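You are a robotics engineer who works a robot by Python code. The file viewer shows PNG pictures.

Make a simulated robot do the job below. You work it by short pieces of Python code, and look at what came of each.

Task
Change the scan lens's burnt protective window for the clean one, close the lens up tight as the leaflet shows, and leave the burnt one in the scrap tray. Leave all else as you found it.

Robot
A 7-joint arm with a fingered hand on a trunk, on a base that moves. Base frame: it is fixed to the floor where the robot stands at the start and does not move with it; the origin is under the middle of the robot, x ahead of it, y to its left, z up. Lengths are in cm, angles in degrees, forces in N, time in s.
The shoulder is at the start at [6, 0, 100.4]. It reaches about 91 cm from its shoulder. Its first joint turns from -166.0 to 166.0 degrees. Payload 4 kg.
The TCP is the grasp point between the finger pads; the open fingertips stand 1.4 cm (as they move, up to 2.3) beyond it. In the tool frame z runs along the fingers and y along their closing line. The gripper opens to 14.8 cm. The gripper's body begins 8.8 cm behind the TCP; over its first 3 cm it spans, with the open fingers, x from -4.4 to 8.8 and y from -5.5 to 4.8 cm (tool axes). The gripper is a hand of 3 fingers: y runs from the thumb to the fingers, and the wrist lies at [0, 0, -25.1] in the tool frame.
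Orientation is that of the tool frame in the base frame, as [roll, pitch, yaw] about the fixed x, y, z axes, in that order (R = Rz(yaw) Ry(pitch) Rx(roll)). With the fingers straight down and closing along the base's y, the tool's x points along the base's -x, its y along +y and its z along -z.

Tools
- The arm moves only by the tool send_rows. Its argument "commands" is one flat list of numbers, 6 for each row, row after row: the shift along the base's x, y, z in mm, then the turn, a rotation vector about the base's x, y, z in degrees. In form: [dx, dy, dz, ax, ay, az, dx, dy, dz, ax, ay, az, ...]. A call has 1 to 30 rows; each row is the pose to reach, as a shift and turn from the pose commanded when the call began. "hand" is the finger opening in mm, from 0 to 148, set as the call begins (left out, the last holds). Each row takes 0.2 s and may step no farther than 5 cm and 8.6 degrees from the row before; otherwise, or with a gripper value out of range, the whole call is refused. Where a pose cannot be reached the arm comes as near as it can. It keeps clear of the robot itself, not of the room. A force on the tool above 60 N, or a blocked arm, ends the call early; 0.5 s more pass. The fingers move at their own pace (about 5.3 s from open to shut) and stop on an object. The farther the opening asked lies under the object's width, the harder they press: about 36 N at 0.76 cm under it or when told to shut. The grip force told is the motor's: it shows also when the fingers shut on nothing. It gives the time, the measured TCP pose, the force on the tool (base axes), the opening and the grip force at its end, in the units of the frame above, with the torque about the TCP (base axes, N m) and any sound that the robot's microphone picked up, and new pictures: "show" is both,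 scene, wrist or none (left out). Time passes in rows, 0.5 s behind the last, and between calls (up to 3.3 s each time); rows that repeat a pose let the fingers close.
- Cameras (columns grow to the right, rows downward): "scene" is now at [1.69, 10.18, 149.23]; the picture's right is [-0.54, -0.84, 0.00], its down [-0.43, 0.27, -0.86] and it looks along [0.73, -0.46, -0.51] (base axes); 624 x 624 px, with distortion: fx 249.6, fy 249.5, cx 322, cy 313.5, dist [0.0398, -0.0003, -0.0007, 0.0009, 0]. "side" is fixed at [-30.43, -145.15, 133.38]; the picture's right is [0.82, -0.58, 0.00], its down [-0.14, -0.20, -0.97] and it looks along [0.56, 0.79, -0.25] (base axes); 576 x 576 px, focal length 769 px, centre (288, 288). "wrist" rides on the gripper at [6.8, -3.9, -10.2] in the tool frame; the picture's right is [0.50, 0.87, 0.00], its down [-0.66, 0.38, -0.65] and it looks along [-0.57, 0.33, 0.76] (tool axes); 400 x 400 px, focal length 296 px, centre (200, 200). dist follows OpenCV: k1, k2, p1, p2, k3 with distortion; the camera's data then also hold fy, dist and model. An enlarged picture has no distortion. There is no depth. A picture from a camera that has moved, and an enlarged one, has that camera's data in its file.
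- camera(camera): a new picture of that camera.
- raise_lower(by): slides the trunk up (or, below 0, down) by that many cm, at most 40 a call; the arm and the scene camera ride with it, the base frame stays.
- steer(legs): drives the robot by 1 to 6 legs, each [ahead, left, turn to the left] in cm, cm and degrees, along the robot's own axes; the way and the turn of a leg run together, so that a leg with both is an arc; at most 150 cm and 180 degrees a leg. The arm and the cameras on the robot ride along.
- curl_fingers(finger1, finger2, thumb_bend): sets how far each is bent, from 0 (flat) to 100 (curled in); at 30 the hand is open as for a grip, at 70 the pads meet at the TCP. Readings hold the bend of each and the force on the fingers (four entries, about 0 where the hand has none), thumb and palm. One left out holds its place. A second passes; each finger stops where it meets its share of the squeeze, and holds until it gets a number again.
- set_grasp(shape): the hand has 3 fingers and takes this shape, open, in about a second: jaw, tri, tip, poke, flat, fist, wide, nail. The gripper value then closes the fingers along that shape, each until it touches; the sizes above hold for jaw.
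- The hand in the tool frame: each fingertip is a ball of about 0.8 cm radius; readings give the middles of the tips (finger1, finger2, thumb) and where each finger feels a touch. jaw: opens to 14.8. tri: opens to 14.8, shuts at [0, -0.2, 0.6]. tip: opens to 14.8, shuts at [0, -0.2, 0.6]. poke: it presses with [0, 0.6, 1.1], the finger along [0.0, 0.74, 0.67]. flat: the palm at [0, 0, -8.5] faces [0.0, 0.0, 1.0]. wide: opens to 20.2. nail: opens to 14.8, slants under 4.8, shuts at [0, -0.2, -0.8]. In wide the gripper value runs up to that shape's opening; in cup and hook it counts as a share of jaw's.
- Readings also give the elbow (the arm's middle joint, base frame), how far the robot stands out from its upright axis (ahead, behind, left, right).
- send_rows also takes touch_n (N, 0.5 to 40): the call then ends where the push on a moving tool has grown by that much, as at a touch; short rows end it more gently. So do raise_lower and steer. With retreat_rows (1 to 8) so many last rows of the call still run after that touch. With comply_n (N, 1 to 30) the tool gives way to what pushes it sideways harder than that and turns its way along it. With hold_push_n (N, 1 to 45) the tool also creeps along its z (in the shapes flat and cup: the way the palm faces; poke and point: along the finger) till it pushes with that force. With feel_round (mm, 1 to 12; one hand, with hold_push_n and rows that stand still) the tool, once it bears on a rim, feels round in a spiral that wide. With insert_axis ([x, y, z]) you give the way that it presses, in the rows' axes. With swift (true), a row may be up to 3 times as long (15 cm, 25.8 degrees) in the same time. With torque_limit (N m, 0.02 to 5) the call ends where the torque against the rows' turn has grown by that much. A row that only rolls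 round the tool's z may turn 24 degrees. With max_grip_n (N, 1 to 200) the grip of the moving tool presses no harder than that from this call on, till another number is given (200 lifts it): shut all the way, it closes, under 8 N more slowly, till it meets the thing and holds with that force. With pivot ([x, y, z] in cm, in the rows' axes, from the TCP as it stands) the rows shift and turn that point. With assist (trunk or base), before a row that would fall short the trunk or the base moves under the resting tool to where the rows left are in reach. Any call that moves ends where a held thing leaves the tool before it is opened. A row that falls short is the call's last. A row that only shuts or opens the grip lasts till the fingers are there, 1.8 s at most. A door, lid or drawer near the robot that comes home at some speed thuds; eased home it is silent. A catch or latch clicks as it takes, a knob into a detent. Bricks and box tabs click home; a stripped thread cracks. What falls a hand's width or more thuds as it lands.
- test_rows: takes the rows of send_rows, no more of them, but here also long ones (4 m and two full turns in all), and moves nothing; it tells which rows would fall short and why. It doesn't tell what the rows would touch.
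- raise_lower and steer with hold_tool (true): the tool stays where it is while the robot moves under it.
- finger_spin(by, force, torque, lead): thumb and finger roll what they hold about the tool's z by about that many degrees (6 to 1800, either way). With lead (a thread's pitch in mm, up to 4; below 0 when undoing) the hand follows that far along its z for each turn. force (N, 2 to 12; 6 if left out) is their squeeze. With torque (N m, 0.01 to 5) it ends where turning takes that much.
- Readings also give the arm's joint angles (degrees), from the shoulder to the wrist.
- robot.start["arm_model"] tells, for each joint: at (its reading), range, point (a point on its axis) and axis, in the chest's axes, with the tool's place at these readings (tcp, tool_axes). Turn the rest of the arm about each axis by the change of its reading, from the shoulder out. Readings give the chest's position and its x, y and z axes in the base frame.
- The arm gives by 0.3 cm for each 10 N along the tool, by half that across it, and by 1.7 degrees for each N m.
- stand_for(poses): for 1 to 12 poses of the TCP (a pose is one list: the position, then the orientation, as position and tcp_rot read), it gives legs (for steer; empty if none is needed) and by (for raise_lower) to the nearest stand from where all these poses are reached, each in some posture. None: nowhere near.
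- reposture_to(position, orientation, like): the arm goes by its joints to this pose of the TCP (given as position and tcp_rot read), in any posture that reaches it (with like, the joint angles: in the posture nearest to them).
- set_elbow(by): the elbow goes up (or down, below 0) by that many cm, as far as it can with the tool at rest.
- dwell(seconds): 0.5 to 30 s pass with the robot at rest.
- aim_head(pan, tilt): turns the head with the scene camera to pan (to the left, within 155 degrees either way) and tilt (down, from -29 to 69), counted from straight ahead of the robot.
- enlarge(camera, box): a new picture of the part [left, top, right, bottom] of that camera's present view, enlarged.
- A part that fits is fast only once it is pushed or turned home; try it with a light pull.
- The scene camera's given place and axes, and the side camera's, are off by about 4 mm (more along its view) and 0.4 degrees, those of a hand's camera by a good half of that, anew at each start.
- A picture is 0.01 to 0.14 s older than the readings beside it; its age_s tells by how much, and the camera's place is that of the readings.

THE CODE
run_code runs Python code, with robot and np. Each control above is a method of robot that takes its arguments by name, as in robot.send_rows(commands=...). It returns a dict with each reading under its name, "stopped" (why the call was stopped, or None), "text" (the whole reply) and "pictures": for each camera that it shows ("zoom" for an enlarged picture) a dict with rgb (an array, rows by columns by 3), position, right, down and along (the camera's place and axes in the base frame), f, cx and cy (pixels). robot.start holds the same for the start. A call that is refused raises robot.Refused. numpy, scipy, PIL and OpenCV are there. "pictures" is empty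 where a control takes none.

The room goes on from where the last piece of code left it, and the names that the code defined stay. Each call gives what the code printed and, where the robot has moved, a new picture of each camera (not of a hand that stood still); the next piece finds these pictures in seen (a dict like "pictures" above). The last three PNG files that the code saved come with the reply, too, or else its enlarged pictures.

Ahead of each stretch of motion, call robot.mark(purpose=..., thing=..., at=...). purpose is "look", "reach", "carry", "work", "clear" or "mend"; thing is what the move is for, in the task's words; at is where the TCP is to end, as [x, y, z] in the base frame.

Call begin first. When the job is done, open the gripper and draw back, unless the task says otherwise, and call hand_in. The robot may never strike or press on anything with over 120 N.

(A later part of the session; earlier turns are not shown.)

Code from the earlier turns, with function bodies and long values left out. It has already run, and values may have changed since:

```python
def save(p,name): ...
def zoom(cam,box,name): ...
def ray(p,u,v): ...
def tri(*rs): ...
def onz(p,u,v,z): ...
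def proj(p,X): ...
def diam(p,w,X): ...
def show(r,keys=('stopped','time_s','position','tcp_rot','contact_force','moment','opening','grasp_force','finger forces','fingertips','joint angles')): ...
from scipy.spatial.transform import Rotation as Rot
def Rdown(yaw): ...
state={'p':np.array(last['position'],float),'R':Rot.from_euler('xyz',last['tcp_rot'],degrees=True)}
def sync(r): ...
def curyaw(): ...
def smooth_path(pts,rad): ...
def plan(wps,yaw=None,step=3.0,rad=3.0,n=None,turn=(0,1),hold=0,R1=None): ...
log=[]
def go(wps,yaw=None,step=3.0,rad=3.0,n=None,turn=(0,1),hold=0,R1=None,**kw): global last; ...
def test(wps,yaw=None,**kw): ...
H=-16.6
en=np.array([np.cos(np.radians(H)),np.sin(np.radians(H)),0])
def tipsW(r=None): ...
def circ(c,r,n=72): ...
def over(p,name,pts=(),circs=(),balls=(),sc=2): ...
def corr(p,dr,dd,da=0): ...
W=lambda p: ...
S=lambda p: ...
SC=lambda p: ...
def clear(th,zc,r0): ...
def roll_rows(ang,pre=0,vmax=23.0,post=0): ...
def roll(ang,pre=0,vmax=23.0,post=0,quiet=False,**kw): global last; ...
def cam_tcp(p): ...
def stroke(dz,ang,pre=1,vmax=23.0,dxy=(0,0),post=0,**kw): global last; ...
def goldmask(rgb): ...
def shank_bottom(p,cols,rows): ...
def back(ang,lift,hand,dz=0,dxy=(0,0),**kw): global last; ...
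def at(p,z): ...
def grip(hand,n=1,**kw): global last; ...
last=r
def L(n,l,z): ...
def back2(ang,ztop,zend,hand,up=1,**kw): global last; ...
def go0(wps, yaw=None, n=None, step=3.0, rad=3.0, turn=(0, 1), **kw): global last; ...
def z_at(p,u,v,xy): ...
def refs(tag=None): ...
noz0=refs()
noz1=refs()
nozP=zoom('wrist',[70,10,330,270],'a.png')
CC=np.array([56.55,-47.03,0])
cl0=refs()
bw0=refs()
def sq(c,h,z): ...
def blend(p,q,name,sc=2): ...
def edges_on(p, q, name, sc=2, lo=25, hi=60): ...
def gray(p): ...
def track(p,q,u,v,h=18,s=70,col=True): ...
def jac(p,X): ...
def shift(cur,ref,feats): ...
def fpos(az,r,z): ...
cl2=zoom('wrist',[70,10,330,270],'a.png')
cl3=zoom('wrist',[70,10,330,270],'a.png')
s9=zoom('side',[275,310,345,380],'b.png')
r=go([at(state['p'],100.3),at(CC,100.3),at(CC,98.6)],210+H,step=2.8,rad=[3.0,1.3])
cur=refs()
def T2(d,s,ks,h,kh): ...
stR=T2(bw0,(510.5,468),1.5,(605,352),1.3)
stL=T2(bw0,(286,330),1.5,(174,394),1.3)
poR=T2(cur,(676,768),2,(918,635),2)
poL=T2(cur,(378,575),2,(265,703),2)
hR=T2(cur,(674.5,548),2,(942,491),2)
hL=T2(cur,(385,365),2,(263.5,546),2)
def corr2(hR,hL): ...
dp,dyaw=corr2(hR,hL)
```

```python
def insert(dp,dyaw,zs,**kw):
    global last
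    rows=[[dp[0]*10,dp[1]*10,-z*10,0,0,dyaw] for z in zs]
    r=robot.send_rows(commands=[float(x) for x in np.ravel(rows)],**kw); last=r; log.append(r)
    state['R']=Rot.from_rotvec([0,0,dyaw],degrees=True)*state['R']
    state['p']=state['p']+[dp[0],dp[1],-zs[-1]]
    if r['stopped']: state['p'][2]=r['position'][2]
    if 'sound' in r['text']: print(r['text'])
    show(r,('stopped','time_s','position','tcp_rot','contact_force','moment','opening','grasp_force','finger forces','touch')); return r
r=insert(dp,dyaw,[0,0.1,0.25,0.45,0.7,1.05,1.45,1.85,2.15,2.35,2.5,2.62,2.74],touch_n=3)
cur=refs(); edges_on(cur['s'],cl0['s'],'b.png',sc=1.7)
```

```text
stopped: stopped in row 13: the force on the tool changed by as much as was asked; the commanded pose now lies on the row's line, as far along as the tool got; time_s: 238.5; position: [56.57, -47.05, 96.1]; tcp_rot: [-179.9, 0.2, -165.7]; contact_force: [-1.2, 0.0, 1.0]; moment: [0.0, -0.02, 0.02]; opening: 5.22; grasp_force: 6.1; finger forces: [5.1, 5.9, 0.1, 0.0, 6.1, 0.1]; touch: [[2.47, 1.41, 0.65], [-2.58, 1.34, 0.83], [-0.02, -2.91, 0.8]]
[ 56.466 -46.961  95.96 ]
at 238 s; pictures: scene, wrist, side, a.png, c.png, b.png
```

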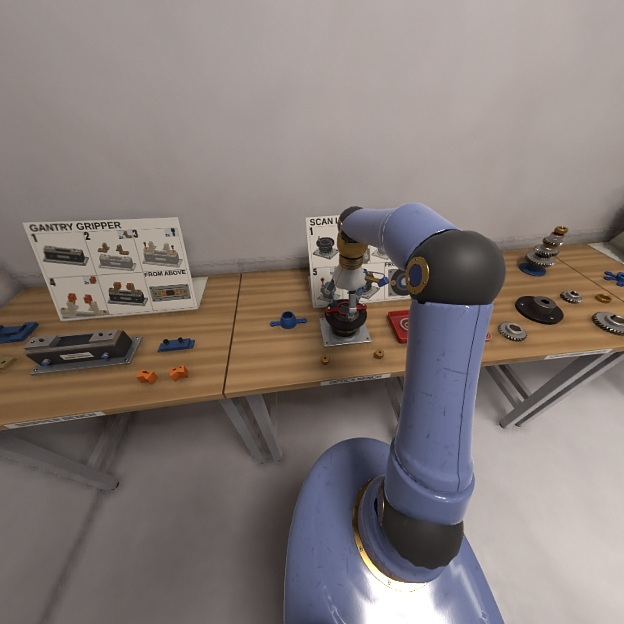

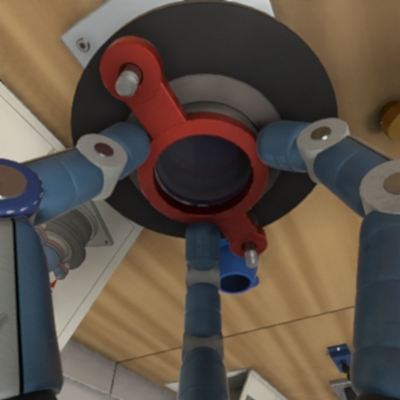

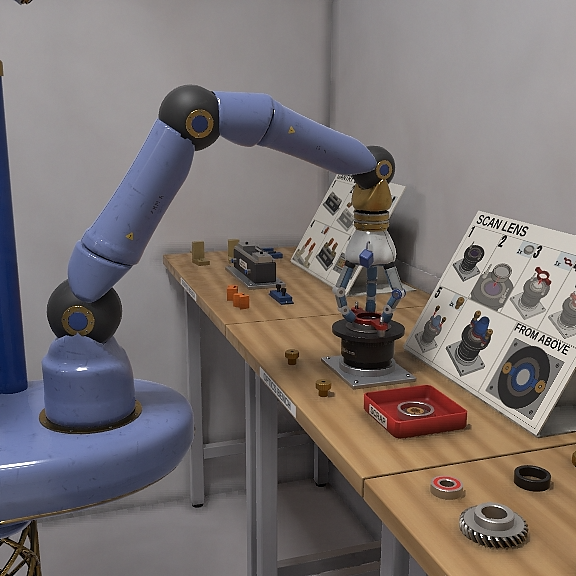

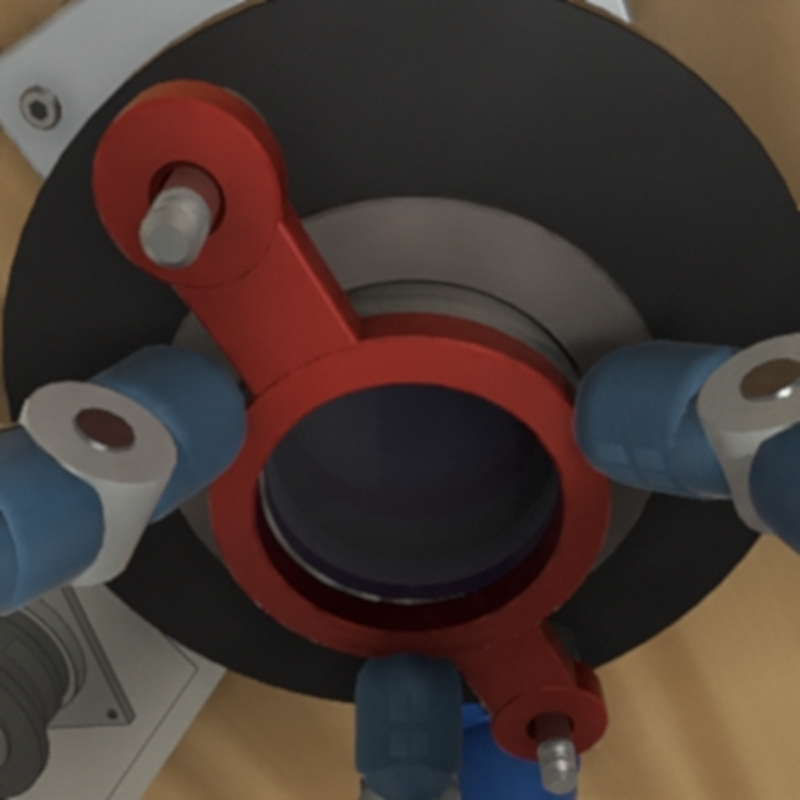

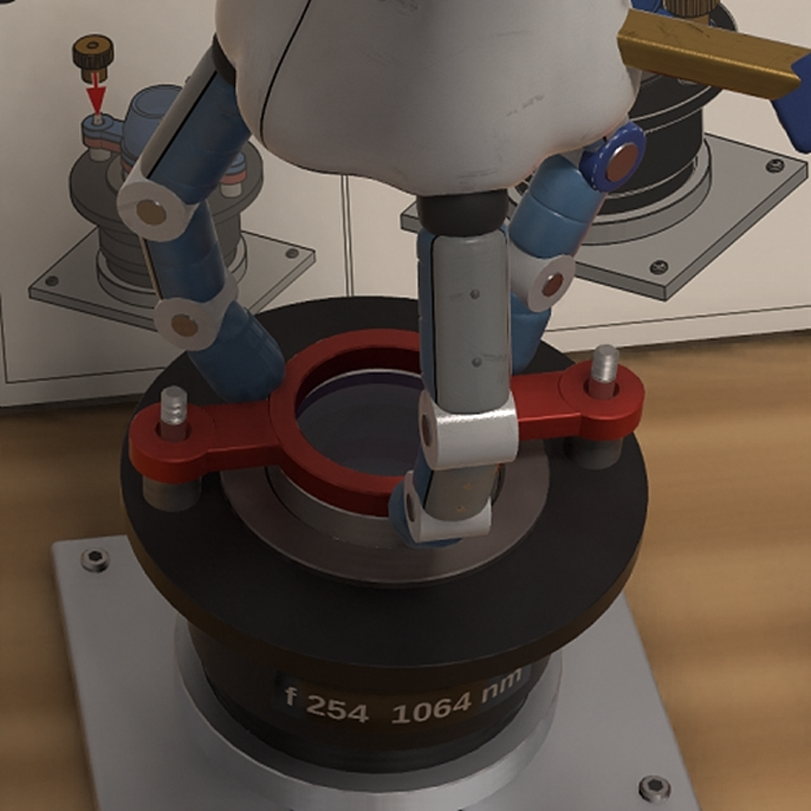

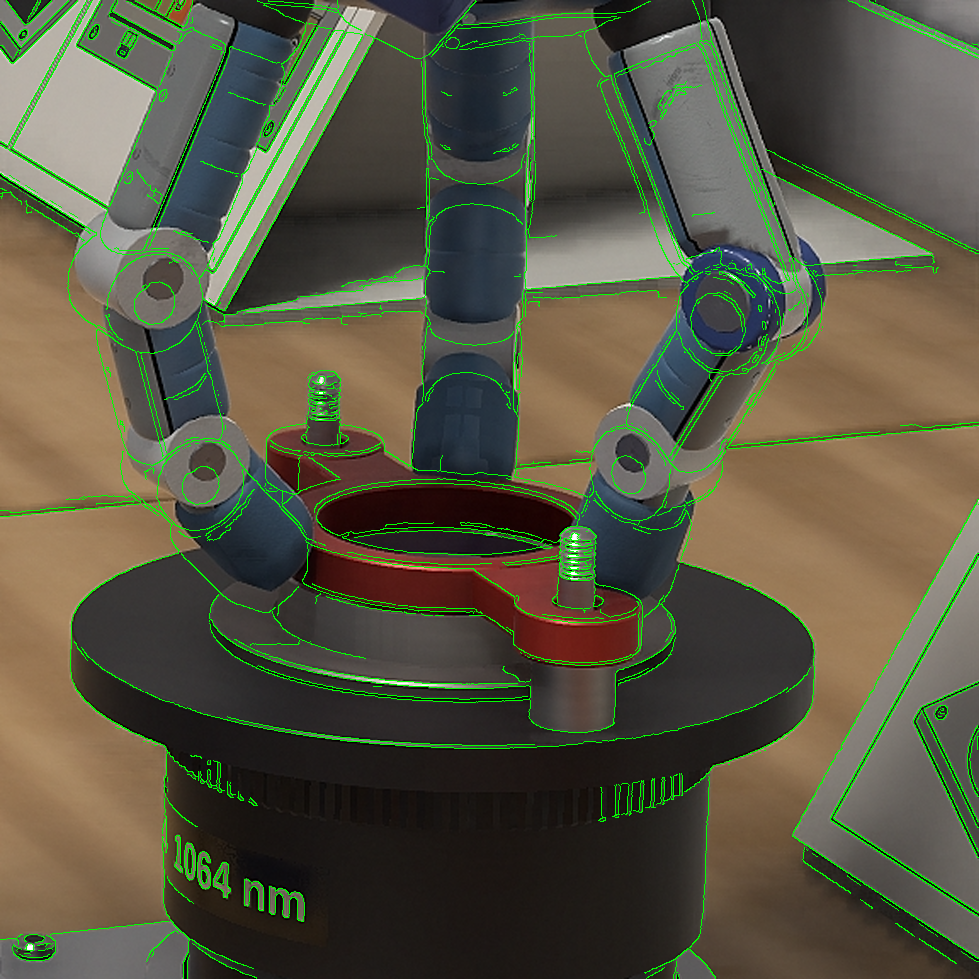

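```python
state['p']=np.array([56.57,-47.05,96.03]); state['R']=Rdown(210+H+1.0)
robot.mark(purpose='clear',thing='red clamp ring of the scan lens',at=list(at(CC,100.8)))
grip(65)
PNa=np.array([67.47,-31.58,0])
robot.mark(purpose='reach',thing='blue nozzle of the scan lens',at=list(at(PNa,86.95)))
r=go([at(state['p'],100.8),at(PNa,100.8),at(PNa,88.6)],210+H,step=3.2,rad=[1.8,3.5])
s9=zoom('side',[325,265,421,361],'b.png'); edges_on(s9,noz1['s'],'b.png',sc=1.7)
wb=zoom('wrist',[70,10,330,270],'a.png'); edges_on(wb,nozP,'a.png',lo=15,hi=40); print(cam_tcp(wb))
```

```text
stopped: None; time_s: 239.6; position: [56.62, -46.97, 95.99]; tcp_rot: [-180.0, 0.2, -165.7]; contact_force: [-0.3, -0.1, 0.0]; moment: [-0.02, 0.0, -0.01]; opening: 6.41; grasp_force: 0.1; finger forces: [0.1, 0.0, 0.0, 0.1, 0.0, 0.1]; fingertips: [[3.49, 1.89, 0.52], [-3.51, 1.95, 0.58], [0.01, -4.07, 0.61]]; touch: None
stopped: None; time_s: 243.2; position: [67.29, -31.67, 88.6]; tcp_rot: [180.0, -0.1, -166.7]; contact_force: [-0.2, -0.3, -0.4]; moment: [-0.02, -0.02, 0.02]; opening: 6.47; grasp_force: 0.0; finger forces: [0.1, 0.1, 0.0, 0.0, 0.0, 0.1]; fingertips: [[3.46, 1.99, 0.58], [-3.51, 1.95, 0.58], [0.01, -4.07, 0.61]]; joint angles: [-6.3, 44.6, 21.0, 69.1, -15.7, 69.1, -92.4]
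cmd [ 67.47 -31.58  88.6 ]
[ 67.301 -31.56   88.57 ]
at 243 s; pictures: scene, wrist, side, b.png, a.png
```

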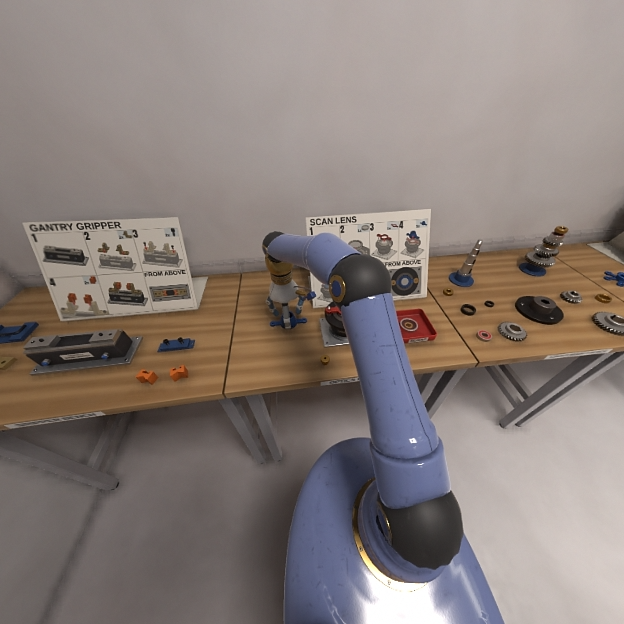

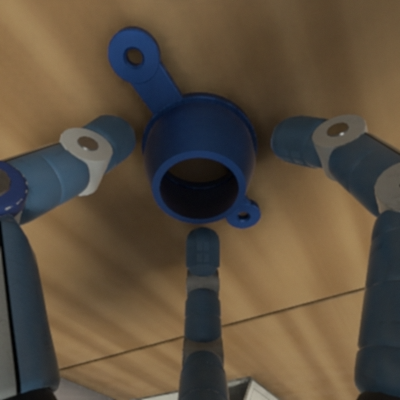

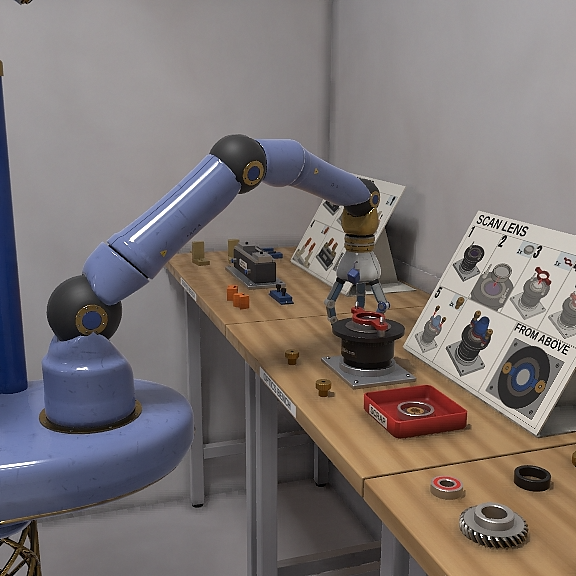

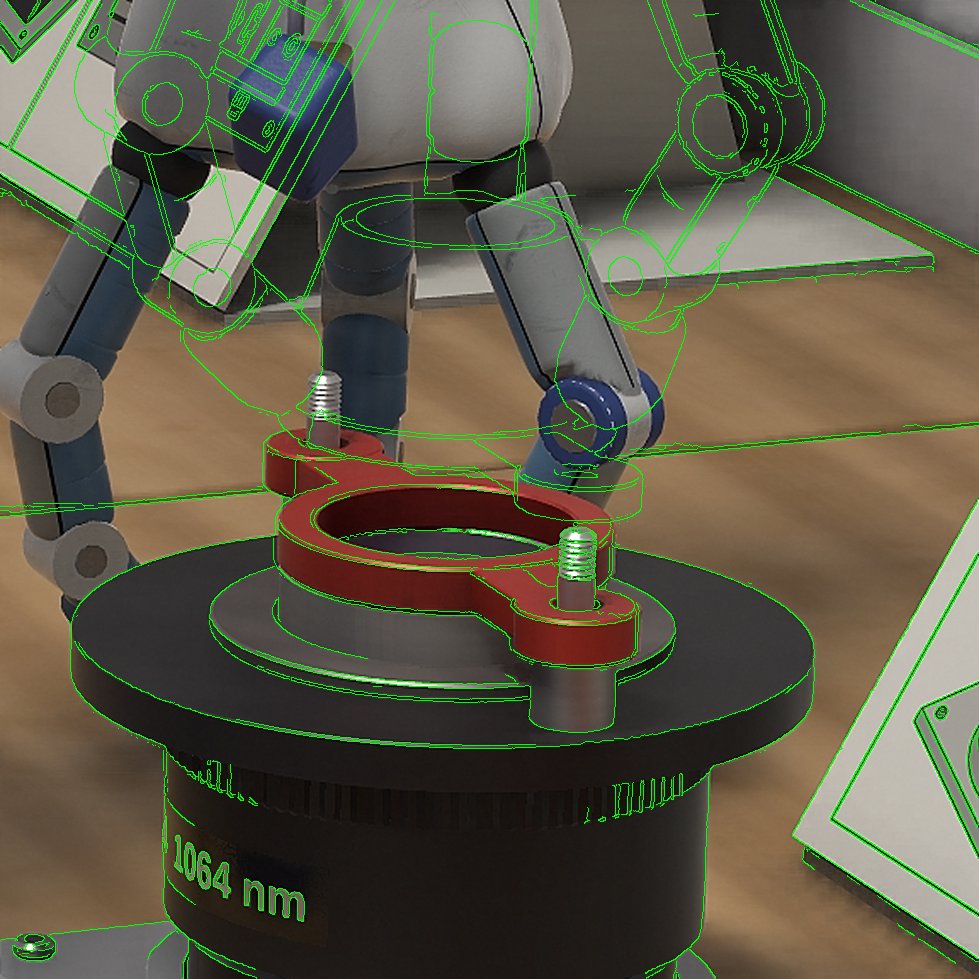

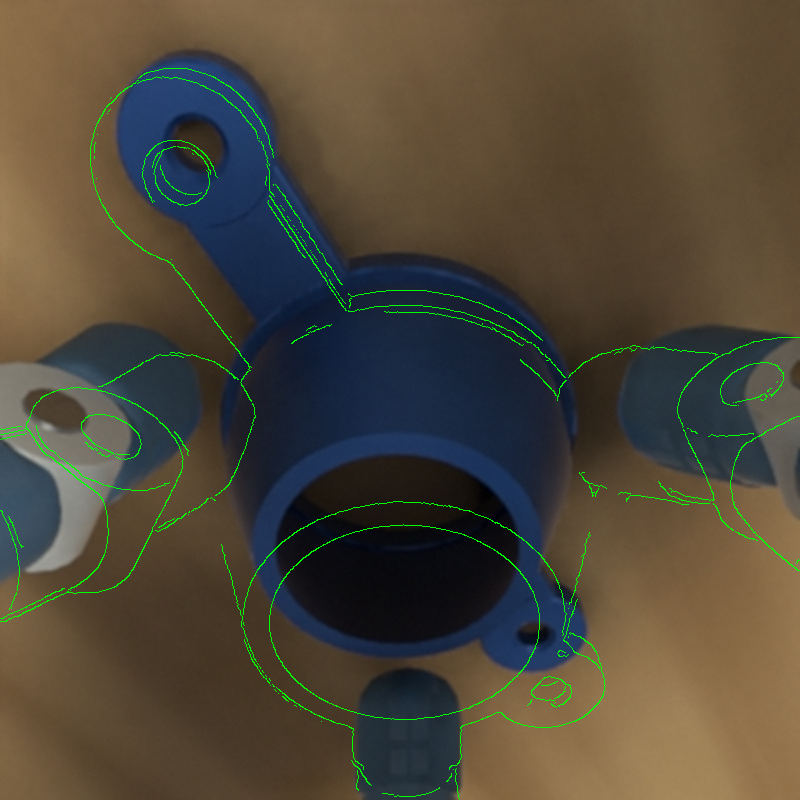

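```python
state['p']=state['p']+[-0.16,0.0,0]
r=go([at(PNa+[0,-0.04,0],86.95)],n=4,touch_n=6,hand=59)
grip(35,n=2,max_grip_n=9)
nz2=zoom('wrist',[70,10,330,270],'a.png')
robot.mark(purpose='carry',thing='blue nozzle of the scan lens',at=list(at(CC,97.3)))
r=go([at(state['p'],101),at(CC,101),at(CC,99.0)],210+H+0.5,step=3.0,rad=[3.5,1.5])
cur=refs()
over(cur['s'],'b.png',sc=2); over(cur['h'],'c.png',sc=2)
```

```text
stopped: None; time_s: 244.6; position: [67.69, -31.61, 86.91]; tcp_rot: [180.0, -0.1, -166.7]; contact_force: [-0.6, 0.1, 0.4]; moment: [0.02, 0.03, -0.01]; opening: 6.04; grasp_force: 0.1; finger forces: [0.1, 0.1, 0.0, 0.0, 0.0, 0.0]; fingertips: [[3.3, 1.87, 0.38], [-3.19, 1.96, 0.62], [0.04, -3.8, 0.61]]; joint angles: [-6.4, 46.0, 20.7, 69.4, -16.0, 67.4, -92.3]
cmd [ 67.47 -31.62  86.95]
stopped: None; time_s: 245.7; position: [67.61, -31.6, 86.9]; tcp_rot: [180.0, -0.1, -166.7]; contact_force: [0.3, 0.0, 0.1]; moment: [0.01, -0.01, 0.01]; opening: 5.11; grasp_force: 8.9; finger forces: [6.4, 6.4, 0.0, 0.1, 6.4, 0.0]; fingertips: [[2.75, 1.55, 0.5], [-2.71, 1.58, 0.51], [0.02, -3.41, 0.52]]; touch: [[2.34, 1.16, 0.45], [-2.25, 1.22, 0.54], [0.01, -2.72, 0.54]]
stopped: None; time_s: 249.4; position: [56.77, -47.1, 98.95]; tcp_rot: [-180.0, 0.1, -166.2]; contact_force: [-0.2, 0.5, -0.5]; moment: [-0.03, -0.03, 0.0]; opening: 5.09; grasp_force: 8.7; finger forces: [6.6, 5.7, 0.0, 0.0, 6.6, 0.0]; fingertips: [[2.83, 1.51, 0.51], [-2.71, 1.58, 0.51], [0.02, -3.41, 0.52]]; joint angles: [15.6, 23.7, 21.1, 84.5, -8.7, 73.4, -113.8]
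cmd [ 56.55 -47.03  99.  ]
[ 56.574 -47.001  98.98 ]
at 249 s; pictures: scene, wrist, side, a.png, b.png, c.png
```

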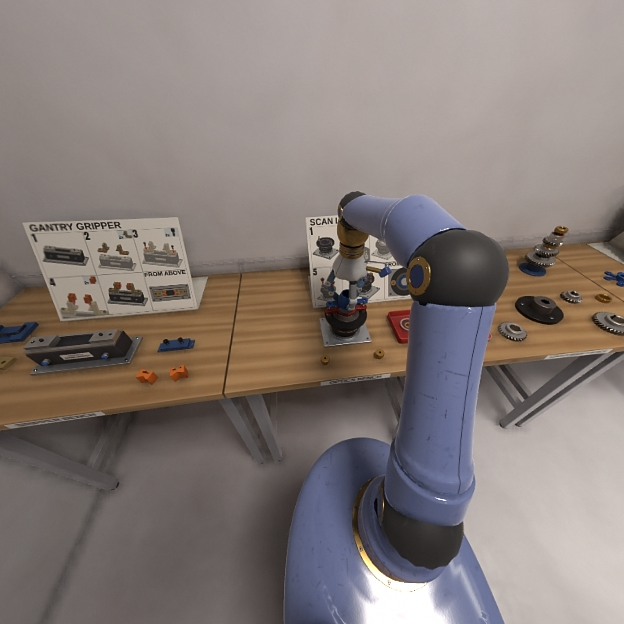

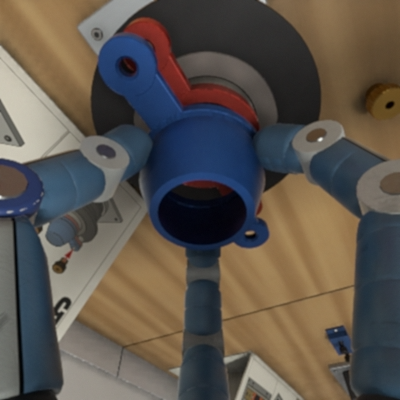

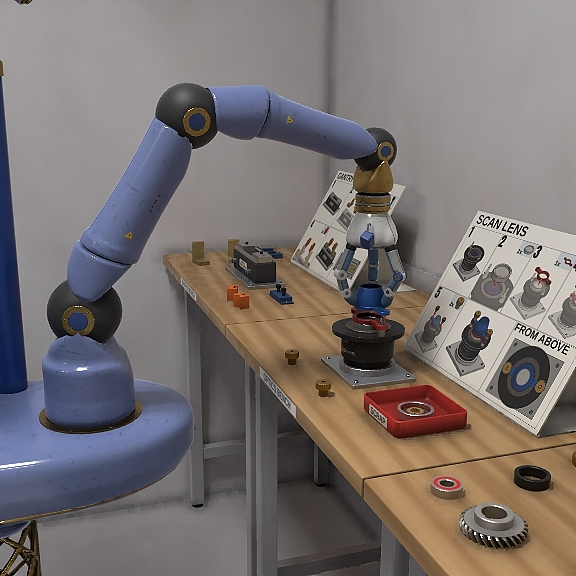

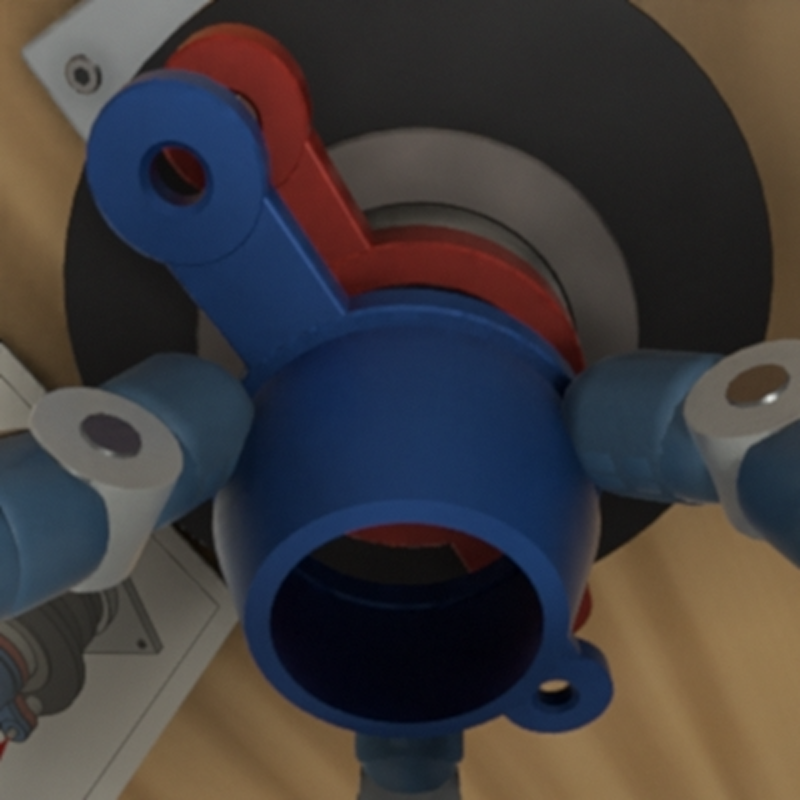

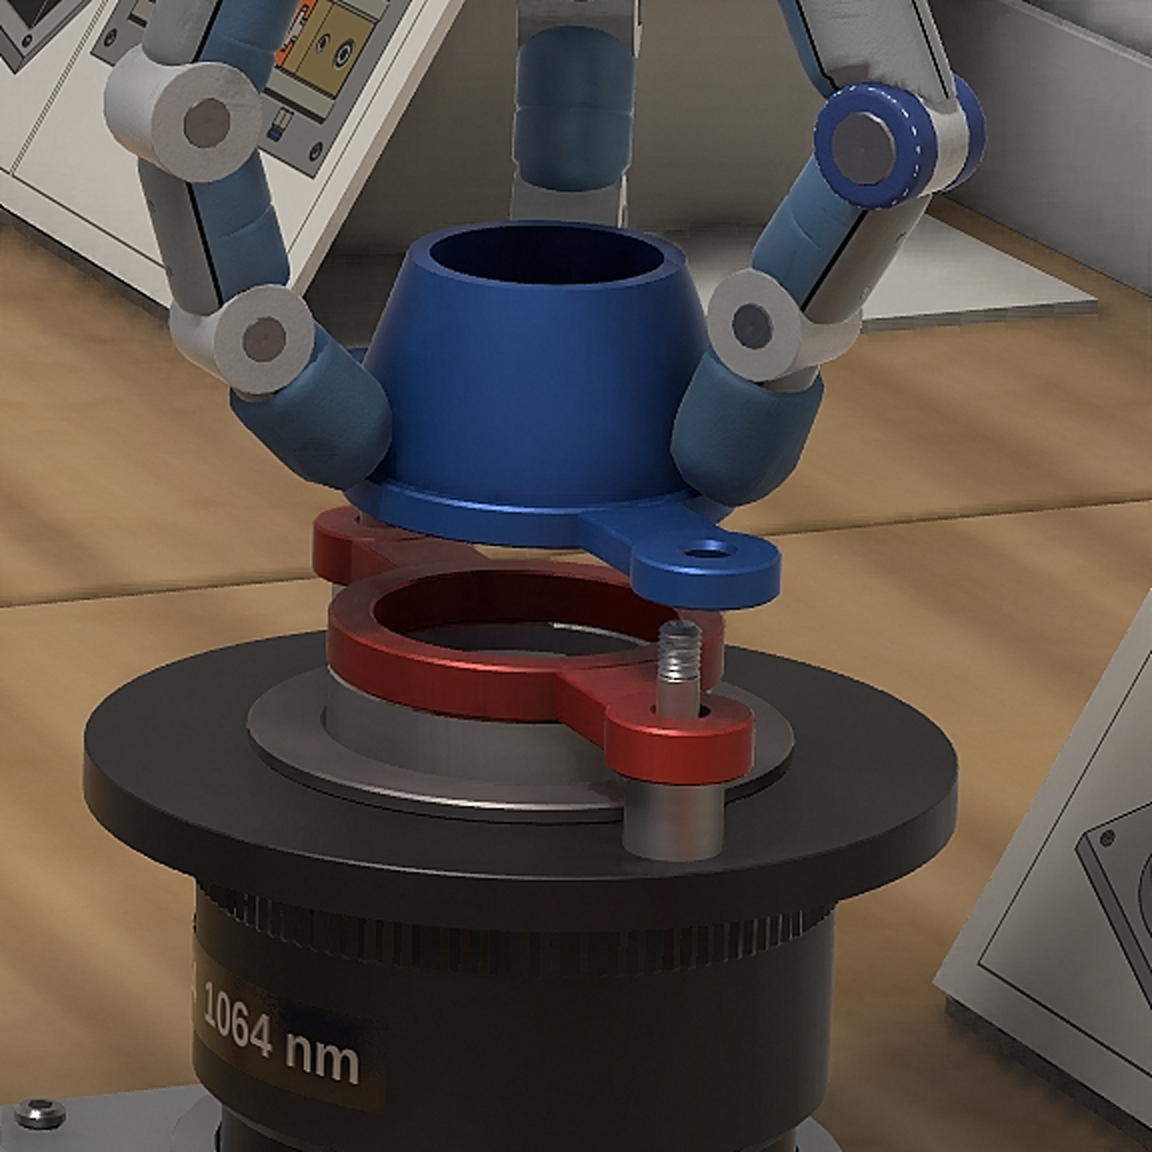

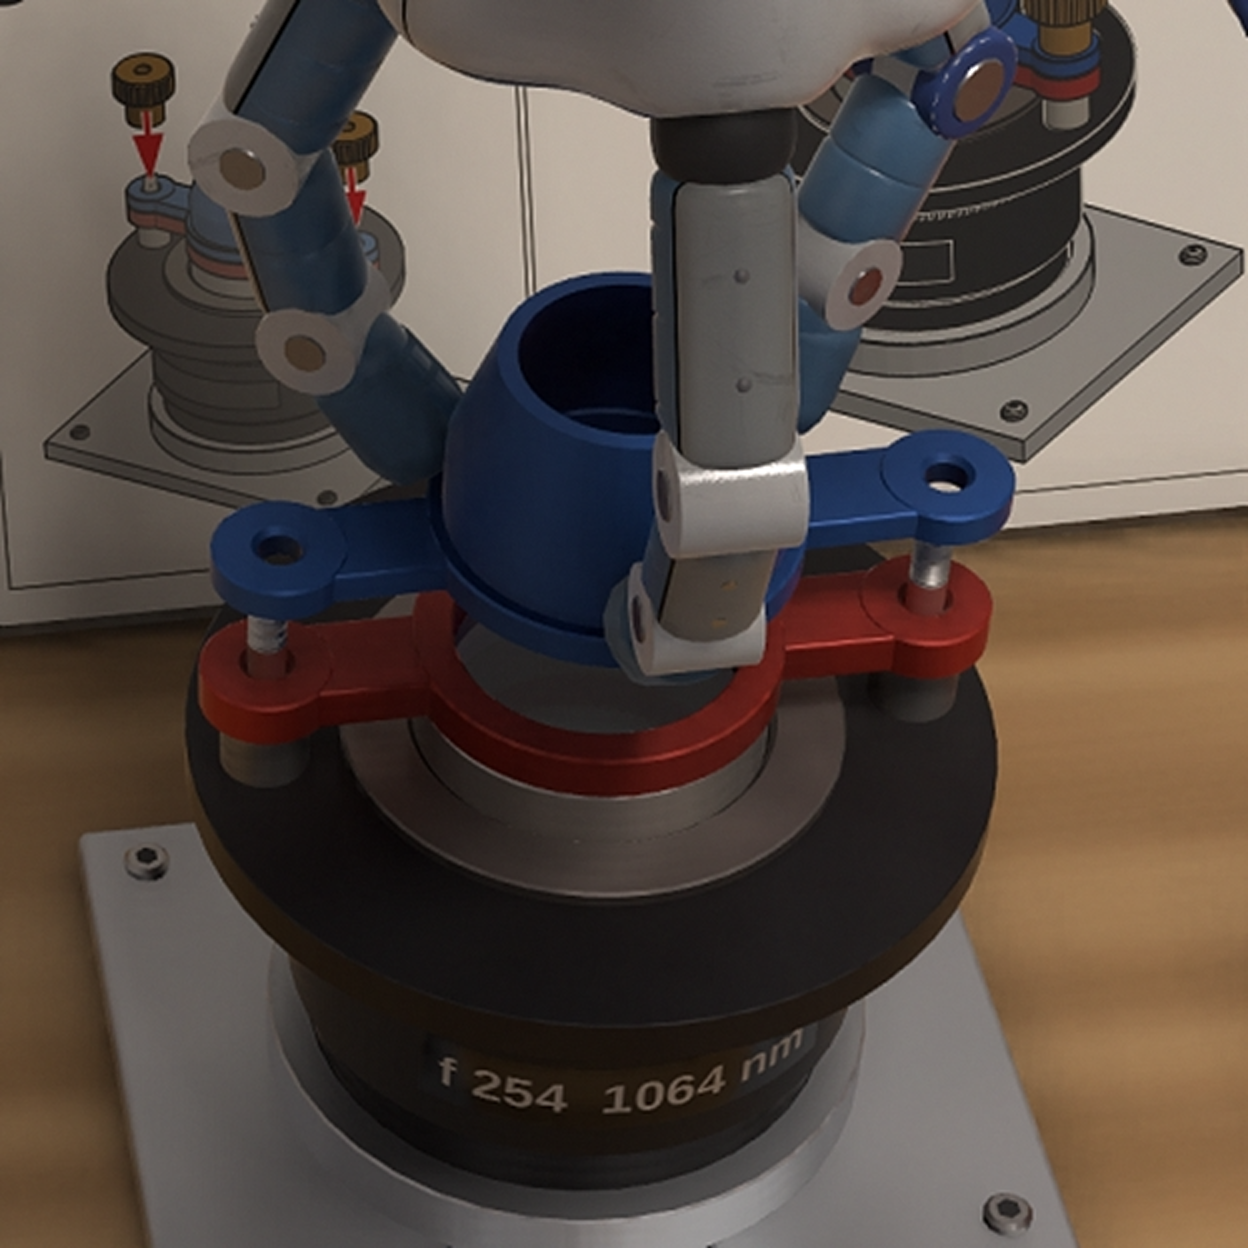

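```python
hR=T2(cur,(707.5,550),2,(948,474),2)
hL=onz(SC(cur['h']),278/2,546/2,hR[2]+0.03)
# same scene-only estimate for the left stud tip, to cancel the camera's residual offset
hL=hL+(stL-onz(SC(bw0['h']),174/1.3,394/1.3,stL[2]))
print(hR,hL,np.linalg.norm(hR-hL),np.linalg.norm(stR-stL))
dp,dyaw=corr2(hR,hL)
print('top centre by side', z_at(S(cur['s']),547/2,255/2,(hR+hL)/2),(hR+hL)/2)
```

```text
[ 55.286 -52.307  97.764] [ 58.039 -42.268  97.794] 10.409320532535128 10.354298585183567
[-0.216  0.252] [-0.064  0.174] [-0.14   0.213] -0.926914943546836
top centre by side [ 56.61  -47.241 100.804] [ 56.663 -47.288  97.779]
at 249 s; pictures: none, as the robot has not moved
```

```python
r=insert([-0.14,0.21,0],-1.2,[0,0.05,0.2,0.4,0.6,0.8,1.05,1.35,1.6,1.8,1.95,2.08,2.2],touch_n=3.5)
cur=refs(); edges_on(cur['s'],noz0['s'],'b.png',sc=1.7)
```

```text
stopped: stopped in row 13: the force on the tool changed by as much as was asked; the commanded pose now lies on the row's line, as far along as the tool got; time_s: 252.5; position: [56.58, -46.84, 97.2]; tcp_rot: [-179.8, 0.0, -167.3]; contact_force: [-0.3, 0.2, 1.6]; moment: [-0.07, -0.03, -0.03]; opening: 5.13; grasp_force: 8.9; finger forces: [6.8, 6.2, 0.1, 0.1, 7.3, 0.1]; touch: [[2.2, 1.24, 0.47], [-2.36, 1.27, 0.5], [-0.06, -2.76, 0.43]]
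[ 56.516 -46.86   97.2  ]
at 253 s; pictures: scene, wrist, side, a.png, c.png, b.png
```

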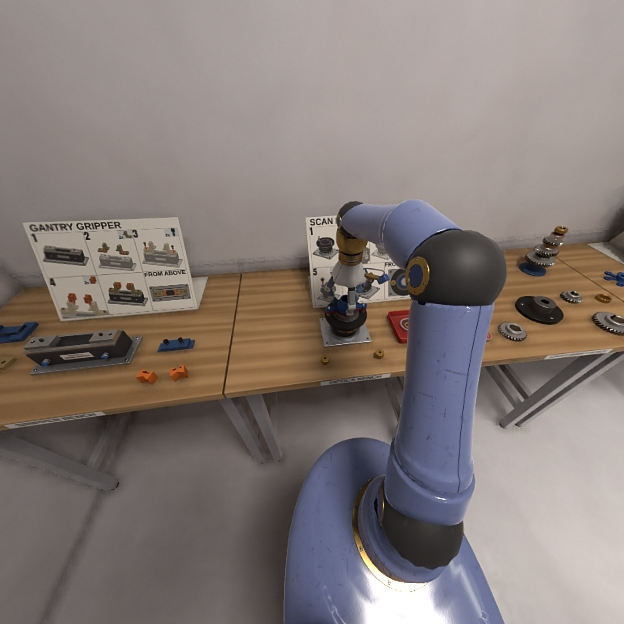

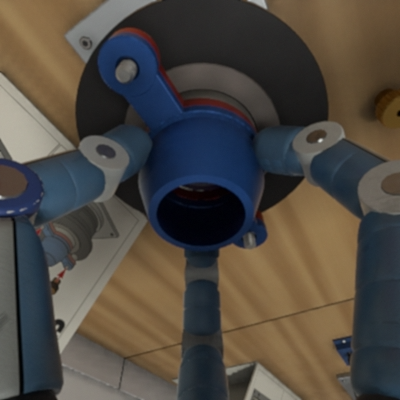

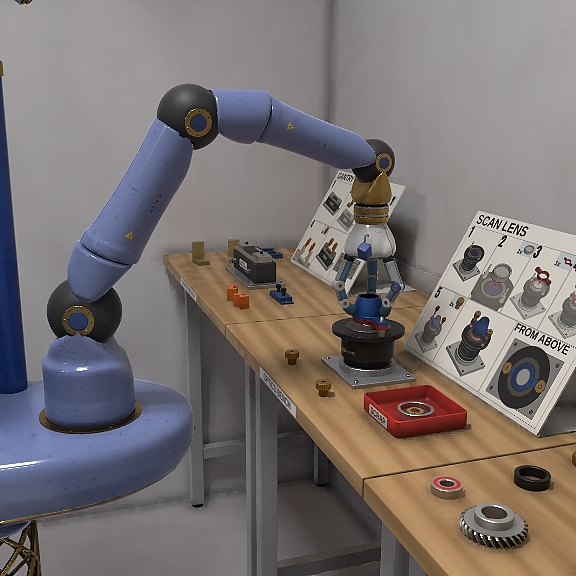

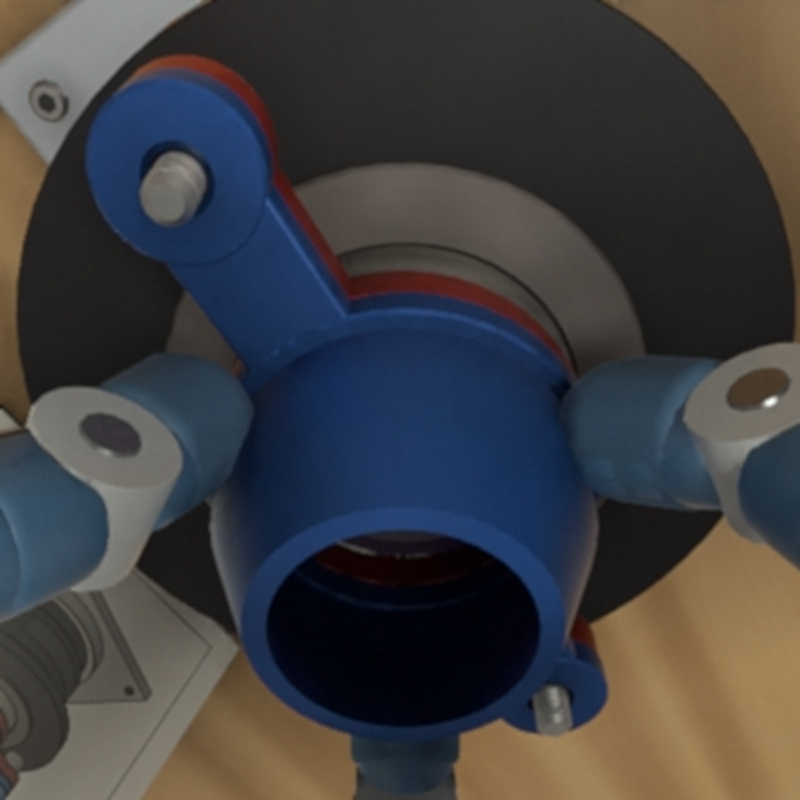

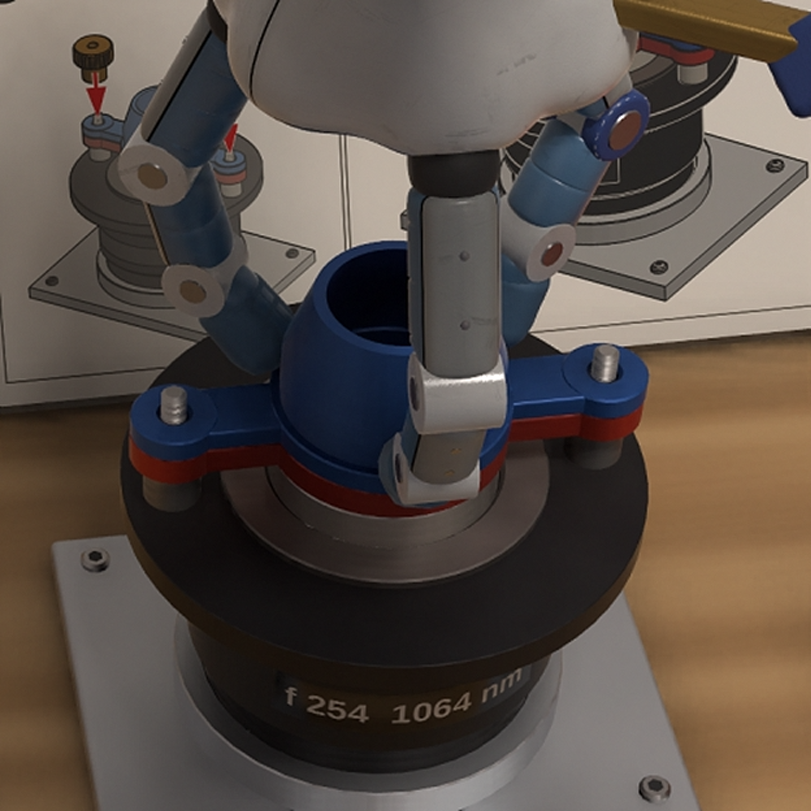

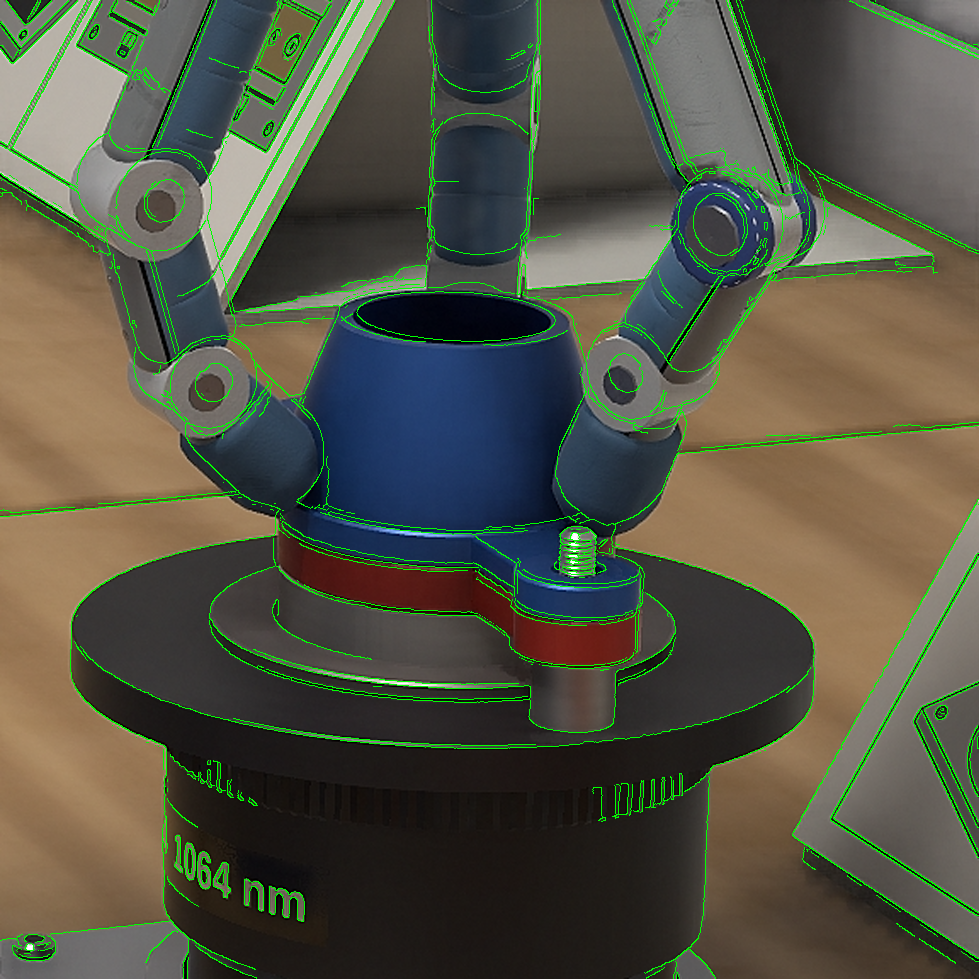

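```python
state['p']=np.array([56.55,-46.88,97.18]); state['R']=Rdown(210+H-0.7)
robot.mark(purpose='clear',thing='blue nozzle of the scan lens',at=list(at(CC,101.8)))
grip(62)
PRa=np.array([43.2,-51.4,0])
robot.mark(purpose='reach',thing='right thumb nut of the scan lens',at=list(at(PRa,87.5)))
r=go([at(state['p'],102),at(PRa,102),at(PRa,99)],180+H,step=3.2,rad=[1.6,3],turn=(0.3,1))
r=go([at(PRa,89.3)],step=3.0,hand=37)
wb=zoom('wrist',[150,120,250,220],'a.png'); over(wb,'a.png'); print(cam_tcp(wb))
s9=zoom('side',[280,280,410,410],'b.png'); over(s9,'b.png',sc=1.5)
```

```text
stopped: None; time_s: 254.0; position: [56.59, -46.84, 97.17]; tcp_rot: [-179.9, 0.0, -167.3]; contact_force: [0.3, 0.2, 0.4]; moment: [0.01, 0.05, -0.02]; opening: 6.24; grasp_force: 0.0; finger forces: [0.0, 0.0, 0.1, 0.1, 0.0, 0.0]; fingertips: [[3.3, 1.98, 0.57], [-3.32, 1.76, 0.52], [-0.04, -3.76, 0.57]]; touch: None
stopped: None; time_s: 256.5; position: [43.25, -51.46, 98.99]; tcp_rot: [179.9, 0.1, 163.3]; contact_force: [0.1, 0.0, -0.2]; moment: [0.01, -0.01, -0.02]; opening: 6.24; grasp_force: 0.2; finger forces: [0.0, 0.0, 0.0, 0.1, 0.0, 0.1]; fingertips: [[3.41, 1.9, 0.61], [-3.4, 2.02, 0.6], [-0.04, -3.76, 0.57]]; joint angles: [25.7, 4.6, 13.7, 109.1, -1.0, 66.3, -101.3]
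cmd [ 43.2 -51.4  99. ]
stopped: None; time_s: 258.0; position: [43.23, -51.41, 89.19]; tcp_rot: [179.9, 0.1, 163.4]; contact_force: [0.2, -0.3, 0.9]; moment: [0.02, 0.01, 0.02]; opening: 3.72; grasp_force: 0.1; finger forces: [0.0, 0.1, 0.1, 0.1, 0.0, 0.0]; fingertips: [[2.26, 1.25, 0.61], [-2.19, 1.27, 0.71], [0.0, -2.6, 0.63]]; joint angles: [24.5, 12.3, 13.2, 118.6, -3.5, 49.5, -99.2]
cmd [ 43.2 -51.4  89.3]
[ 43.071 -51.375  89.33 ]
at 258 s; pictures: scene, wrist, side, a.png, b.png
```

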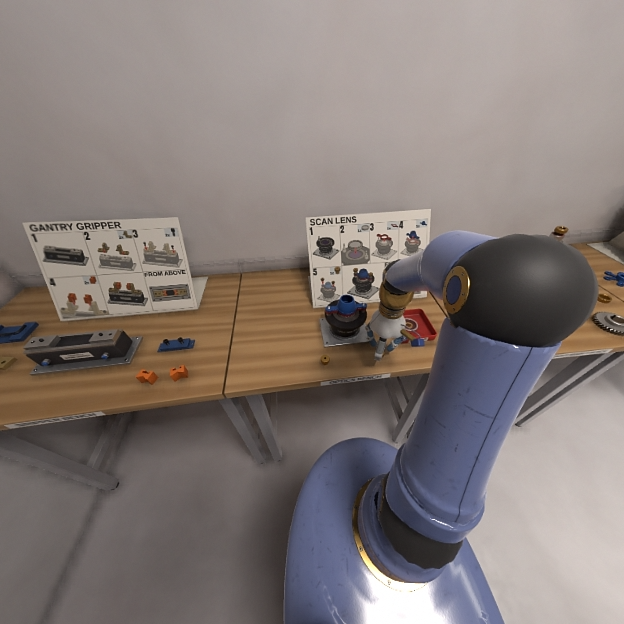

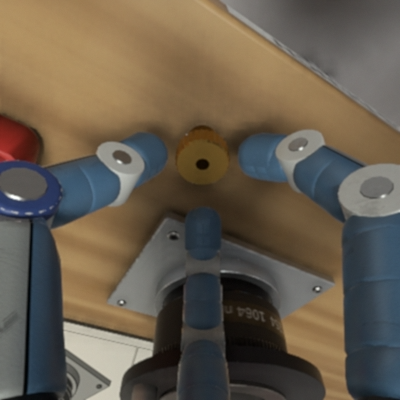

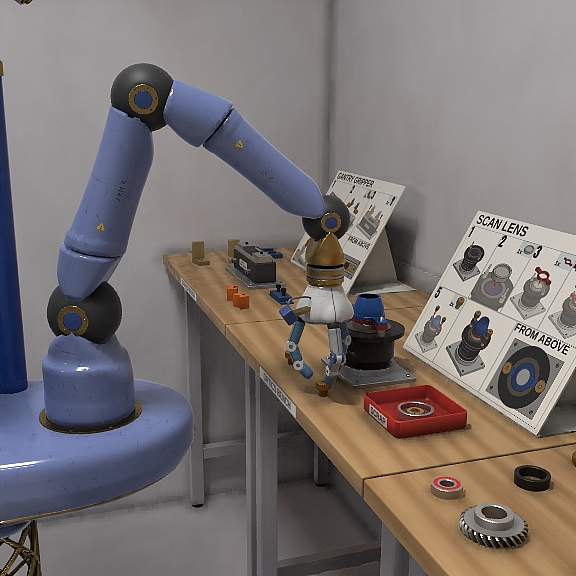

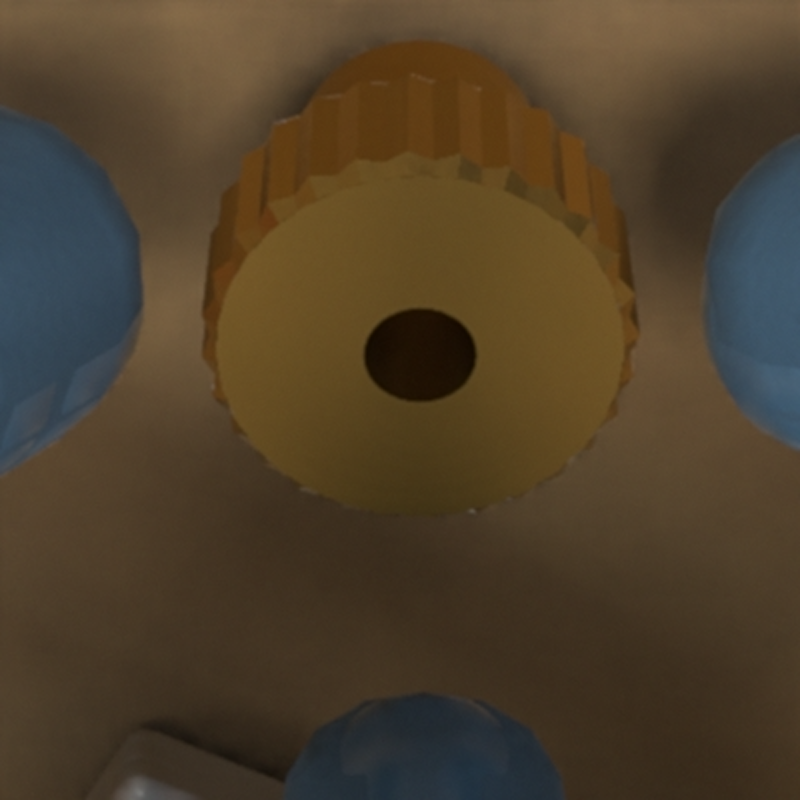

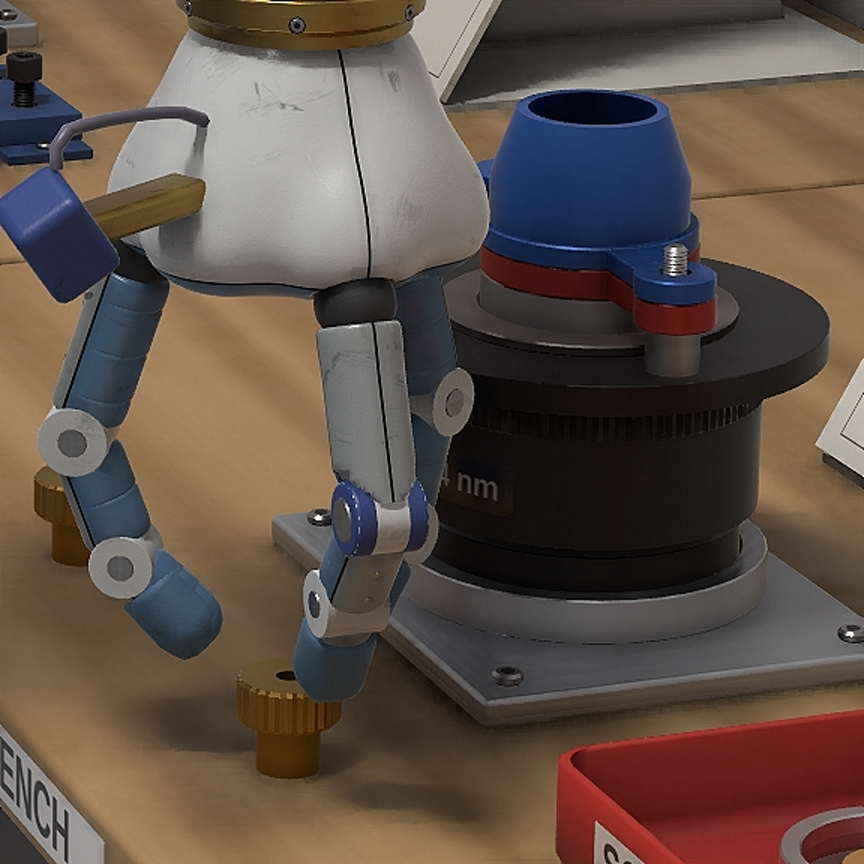

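```python
r=go([at(PRa,87.62)],n=4,touch_n=6,hand=32)
grip(15,n=2,max_grip_n=7)
nr0=zoom('wrist',[150,120,250,220],'c.png')
SR=np.array([55.07,-52.05,0]); SL=np.array([57.98,-42.09,0])
robot.mark(purpose='carry',thing='right thumb nut of the scan lens',at=list(at(SR,98.9)))
r=go([at(PRa,101.5),at(SR,101.5),at(SR,99.9)],210+H,step=3.0,rad=[3.5,1.3],turn=(0.2,0.85))
wb=zoom('wrist',[150,120,250,220],'a.png'); over(wb,'a.png'); print(cam_tcp(wb))
s9=zoom('side',[350,280,414,344],'b.png'); over(s9,'b.png',sc=2)
h9=zoom('scene',[335,270,395,330],'c.png'); over(h9,'c.png',sc=1.5)
```

```text
stopped: None; time_s: 259.3; position: [43.28, -51.49, 87.69]; tcp_rot: [179.9, 0.1, 163.4]; contact_force: [-0.1, 0.6, -0.5]; moment: [0.01, 0.0, 0.01]; opening: 3.22; grasp_force: 0.2; finger forces: [0.0, 0.0, 0.0, 0.1, 0.1, 0.0]; fingertips: [[1.96, 1.23, 0.64], [-2.11, 1.15, 0.57], [-0.03, -2.4, 0.57]]; joint angles: [24.3, 13.9, 13.0, 119.7, -4.1, 46.7, -98.7]
cmd [ 43.2  -51.4   87.62]
stopped: None; time_s: 260.4; position: [43.28, -51.49, 87.67]; tcp_rot: [179.9, 0.1, 163.4]; contact_force: [0.1, -0.6, 0.2]; moment: [-0.04, 0.01, -0.03]; opening: 2.23; grasp_force: 5.2; finger forces: [4.3, 4.0, 0.1, 0.0, 4.5, 0.0]; fingertips: [[1.61, 0.9, 0.66], [-1.61, 0.83, 0.47], [-0.04, -1.82, 0.62]]; touch: [[1.18, 0.6, 0.55], [-1.02, 0.69, 0.47], [-0.03, -1.37, 0.64]]
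stopped: None; time_s: 263.4; position: [55.11, -51.89, 99.81]; tcp_rot: [-179.9, 0.0, -166.5]; contact_force: [0.4, 0.3, -0.5]; moment: [0.0, -0.01, 0.01]; opening: 2.2; grasp_force: 7.0; finger forces: [6.2, 5.6, 0.0, 0.0, 6.0, 0.1]; fingertips: [[1.56, 1.03, 0.44], [-1.57, 1.03, 0.58], [-0.04, -1.82, 0.62]]; joint angles: [19.2, 23.2, 17.7, 83.3, -7.3, 74.4, -120.8]
cmd [ 55.07 -52.05  99.9 ]
[ 54.981 -51.93   99.87 ]
at 263 s; pictures: scene, wrist, side, a.png, b.png, c.png
```

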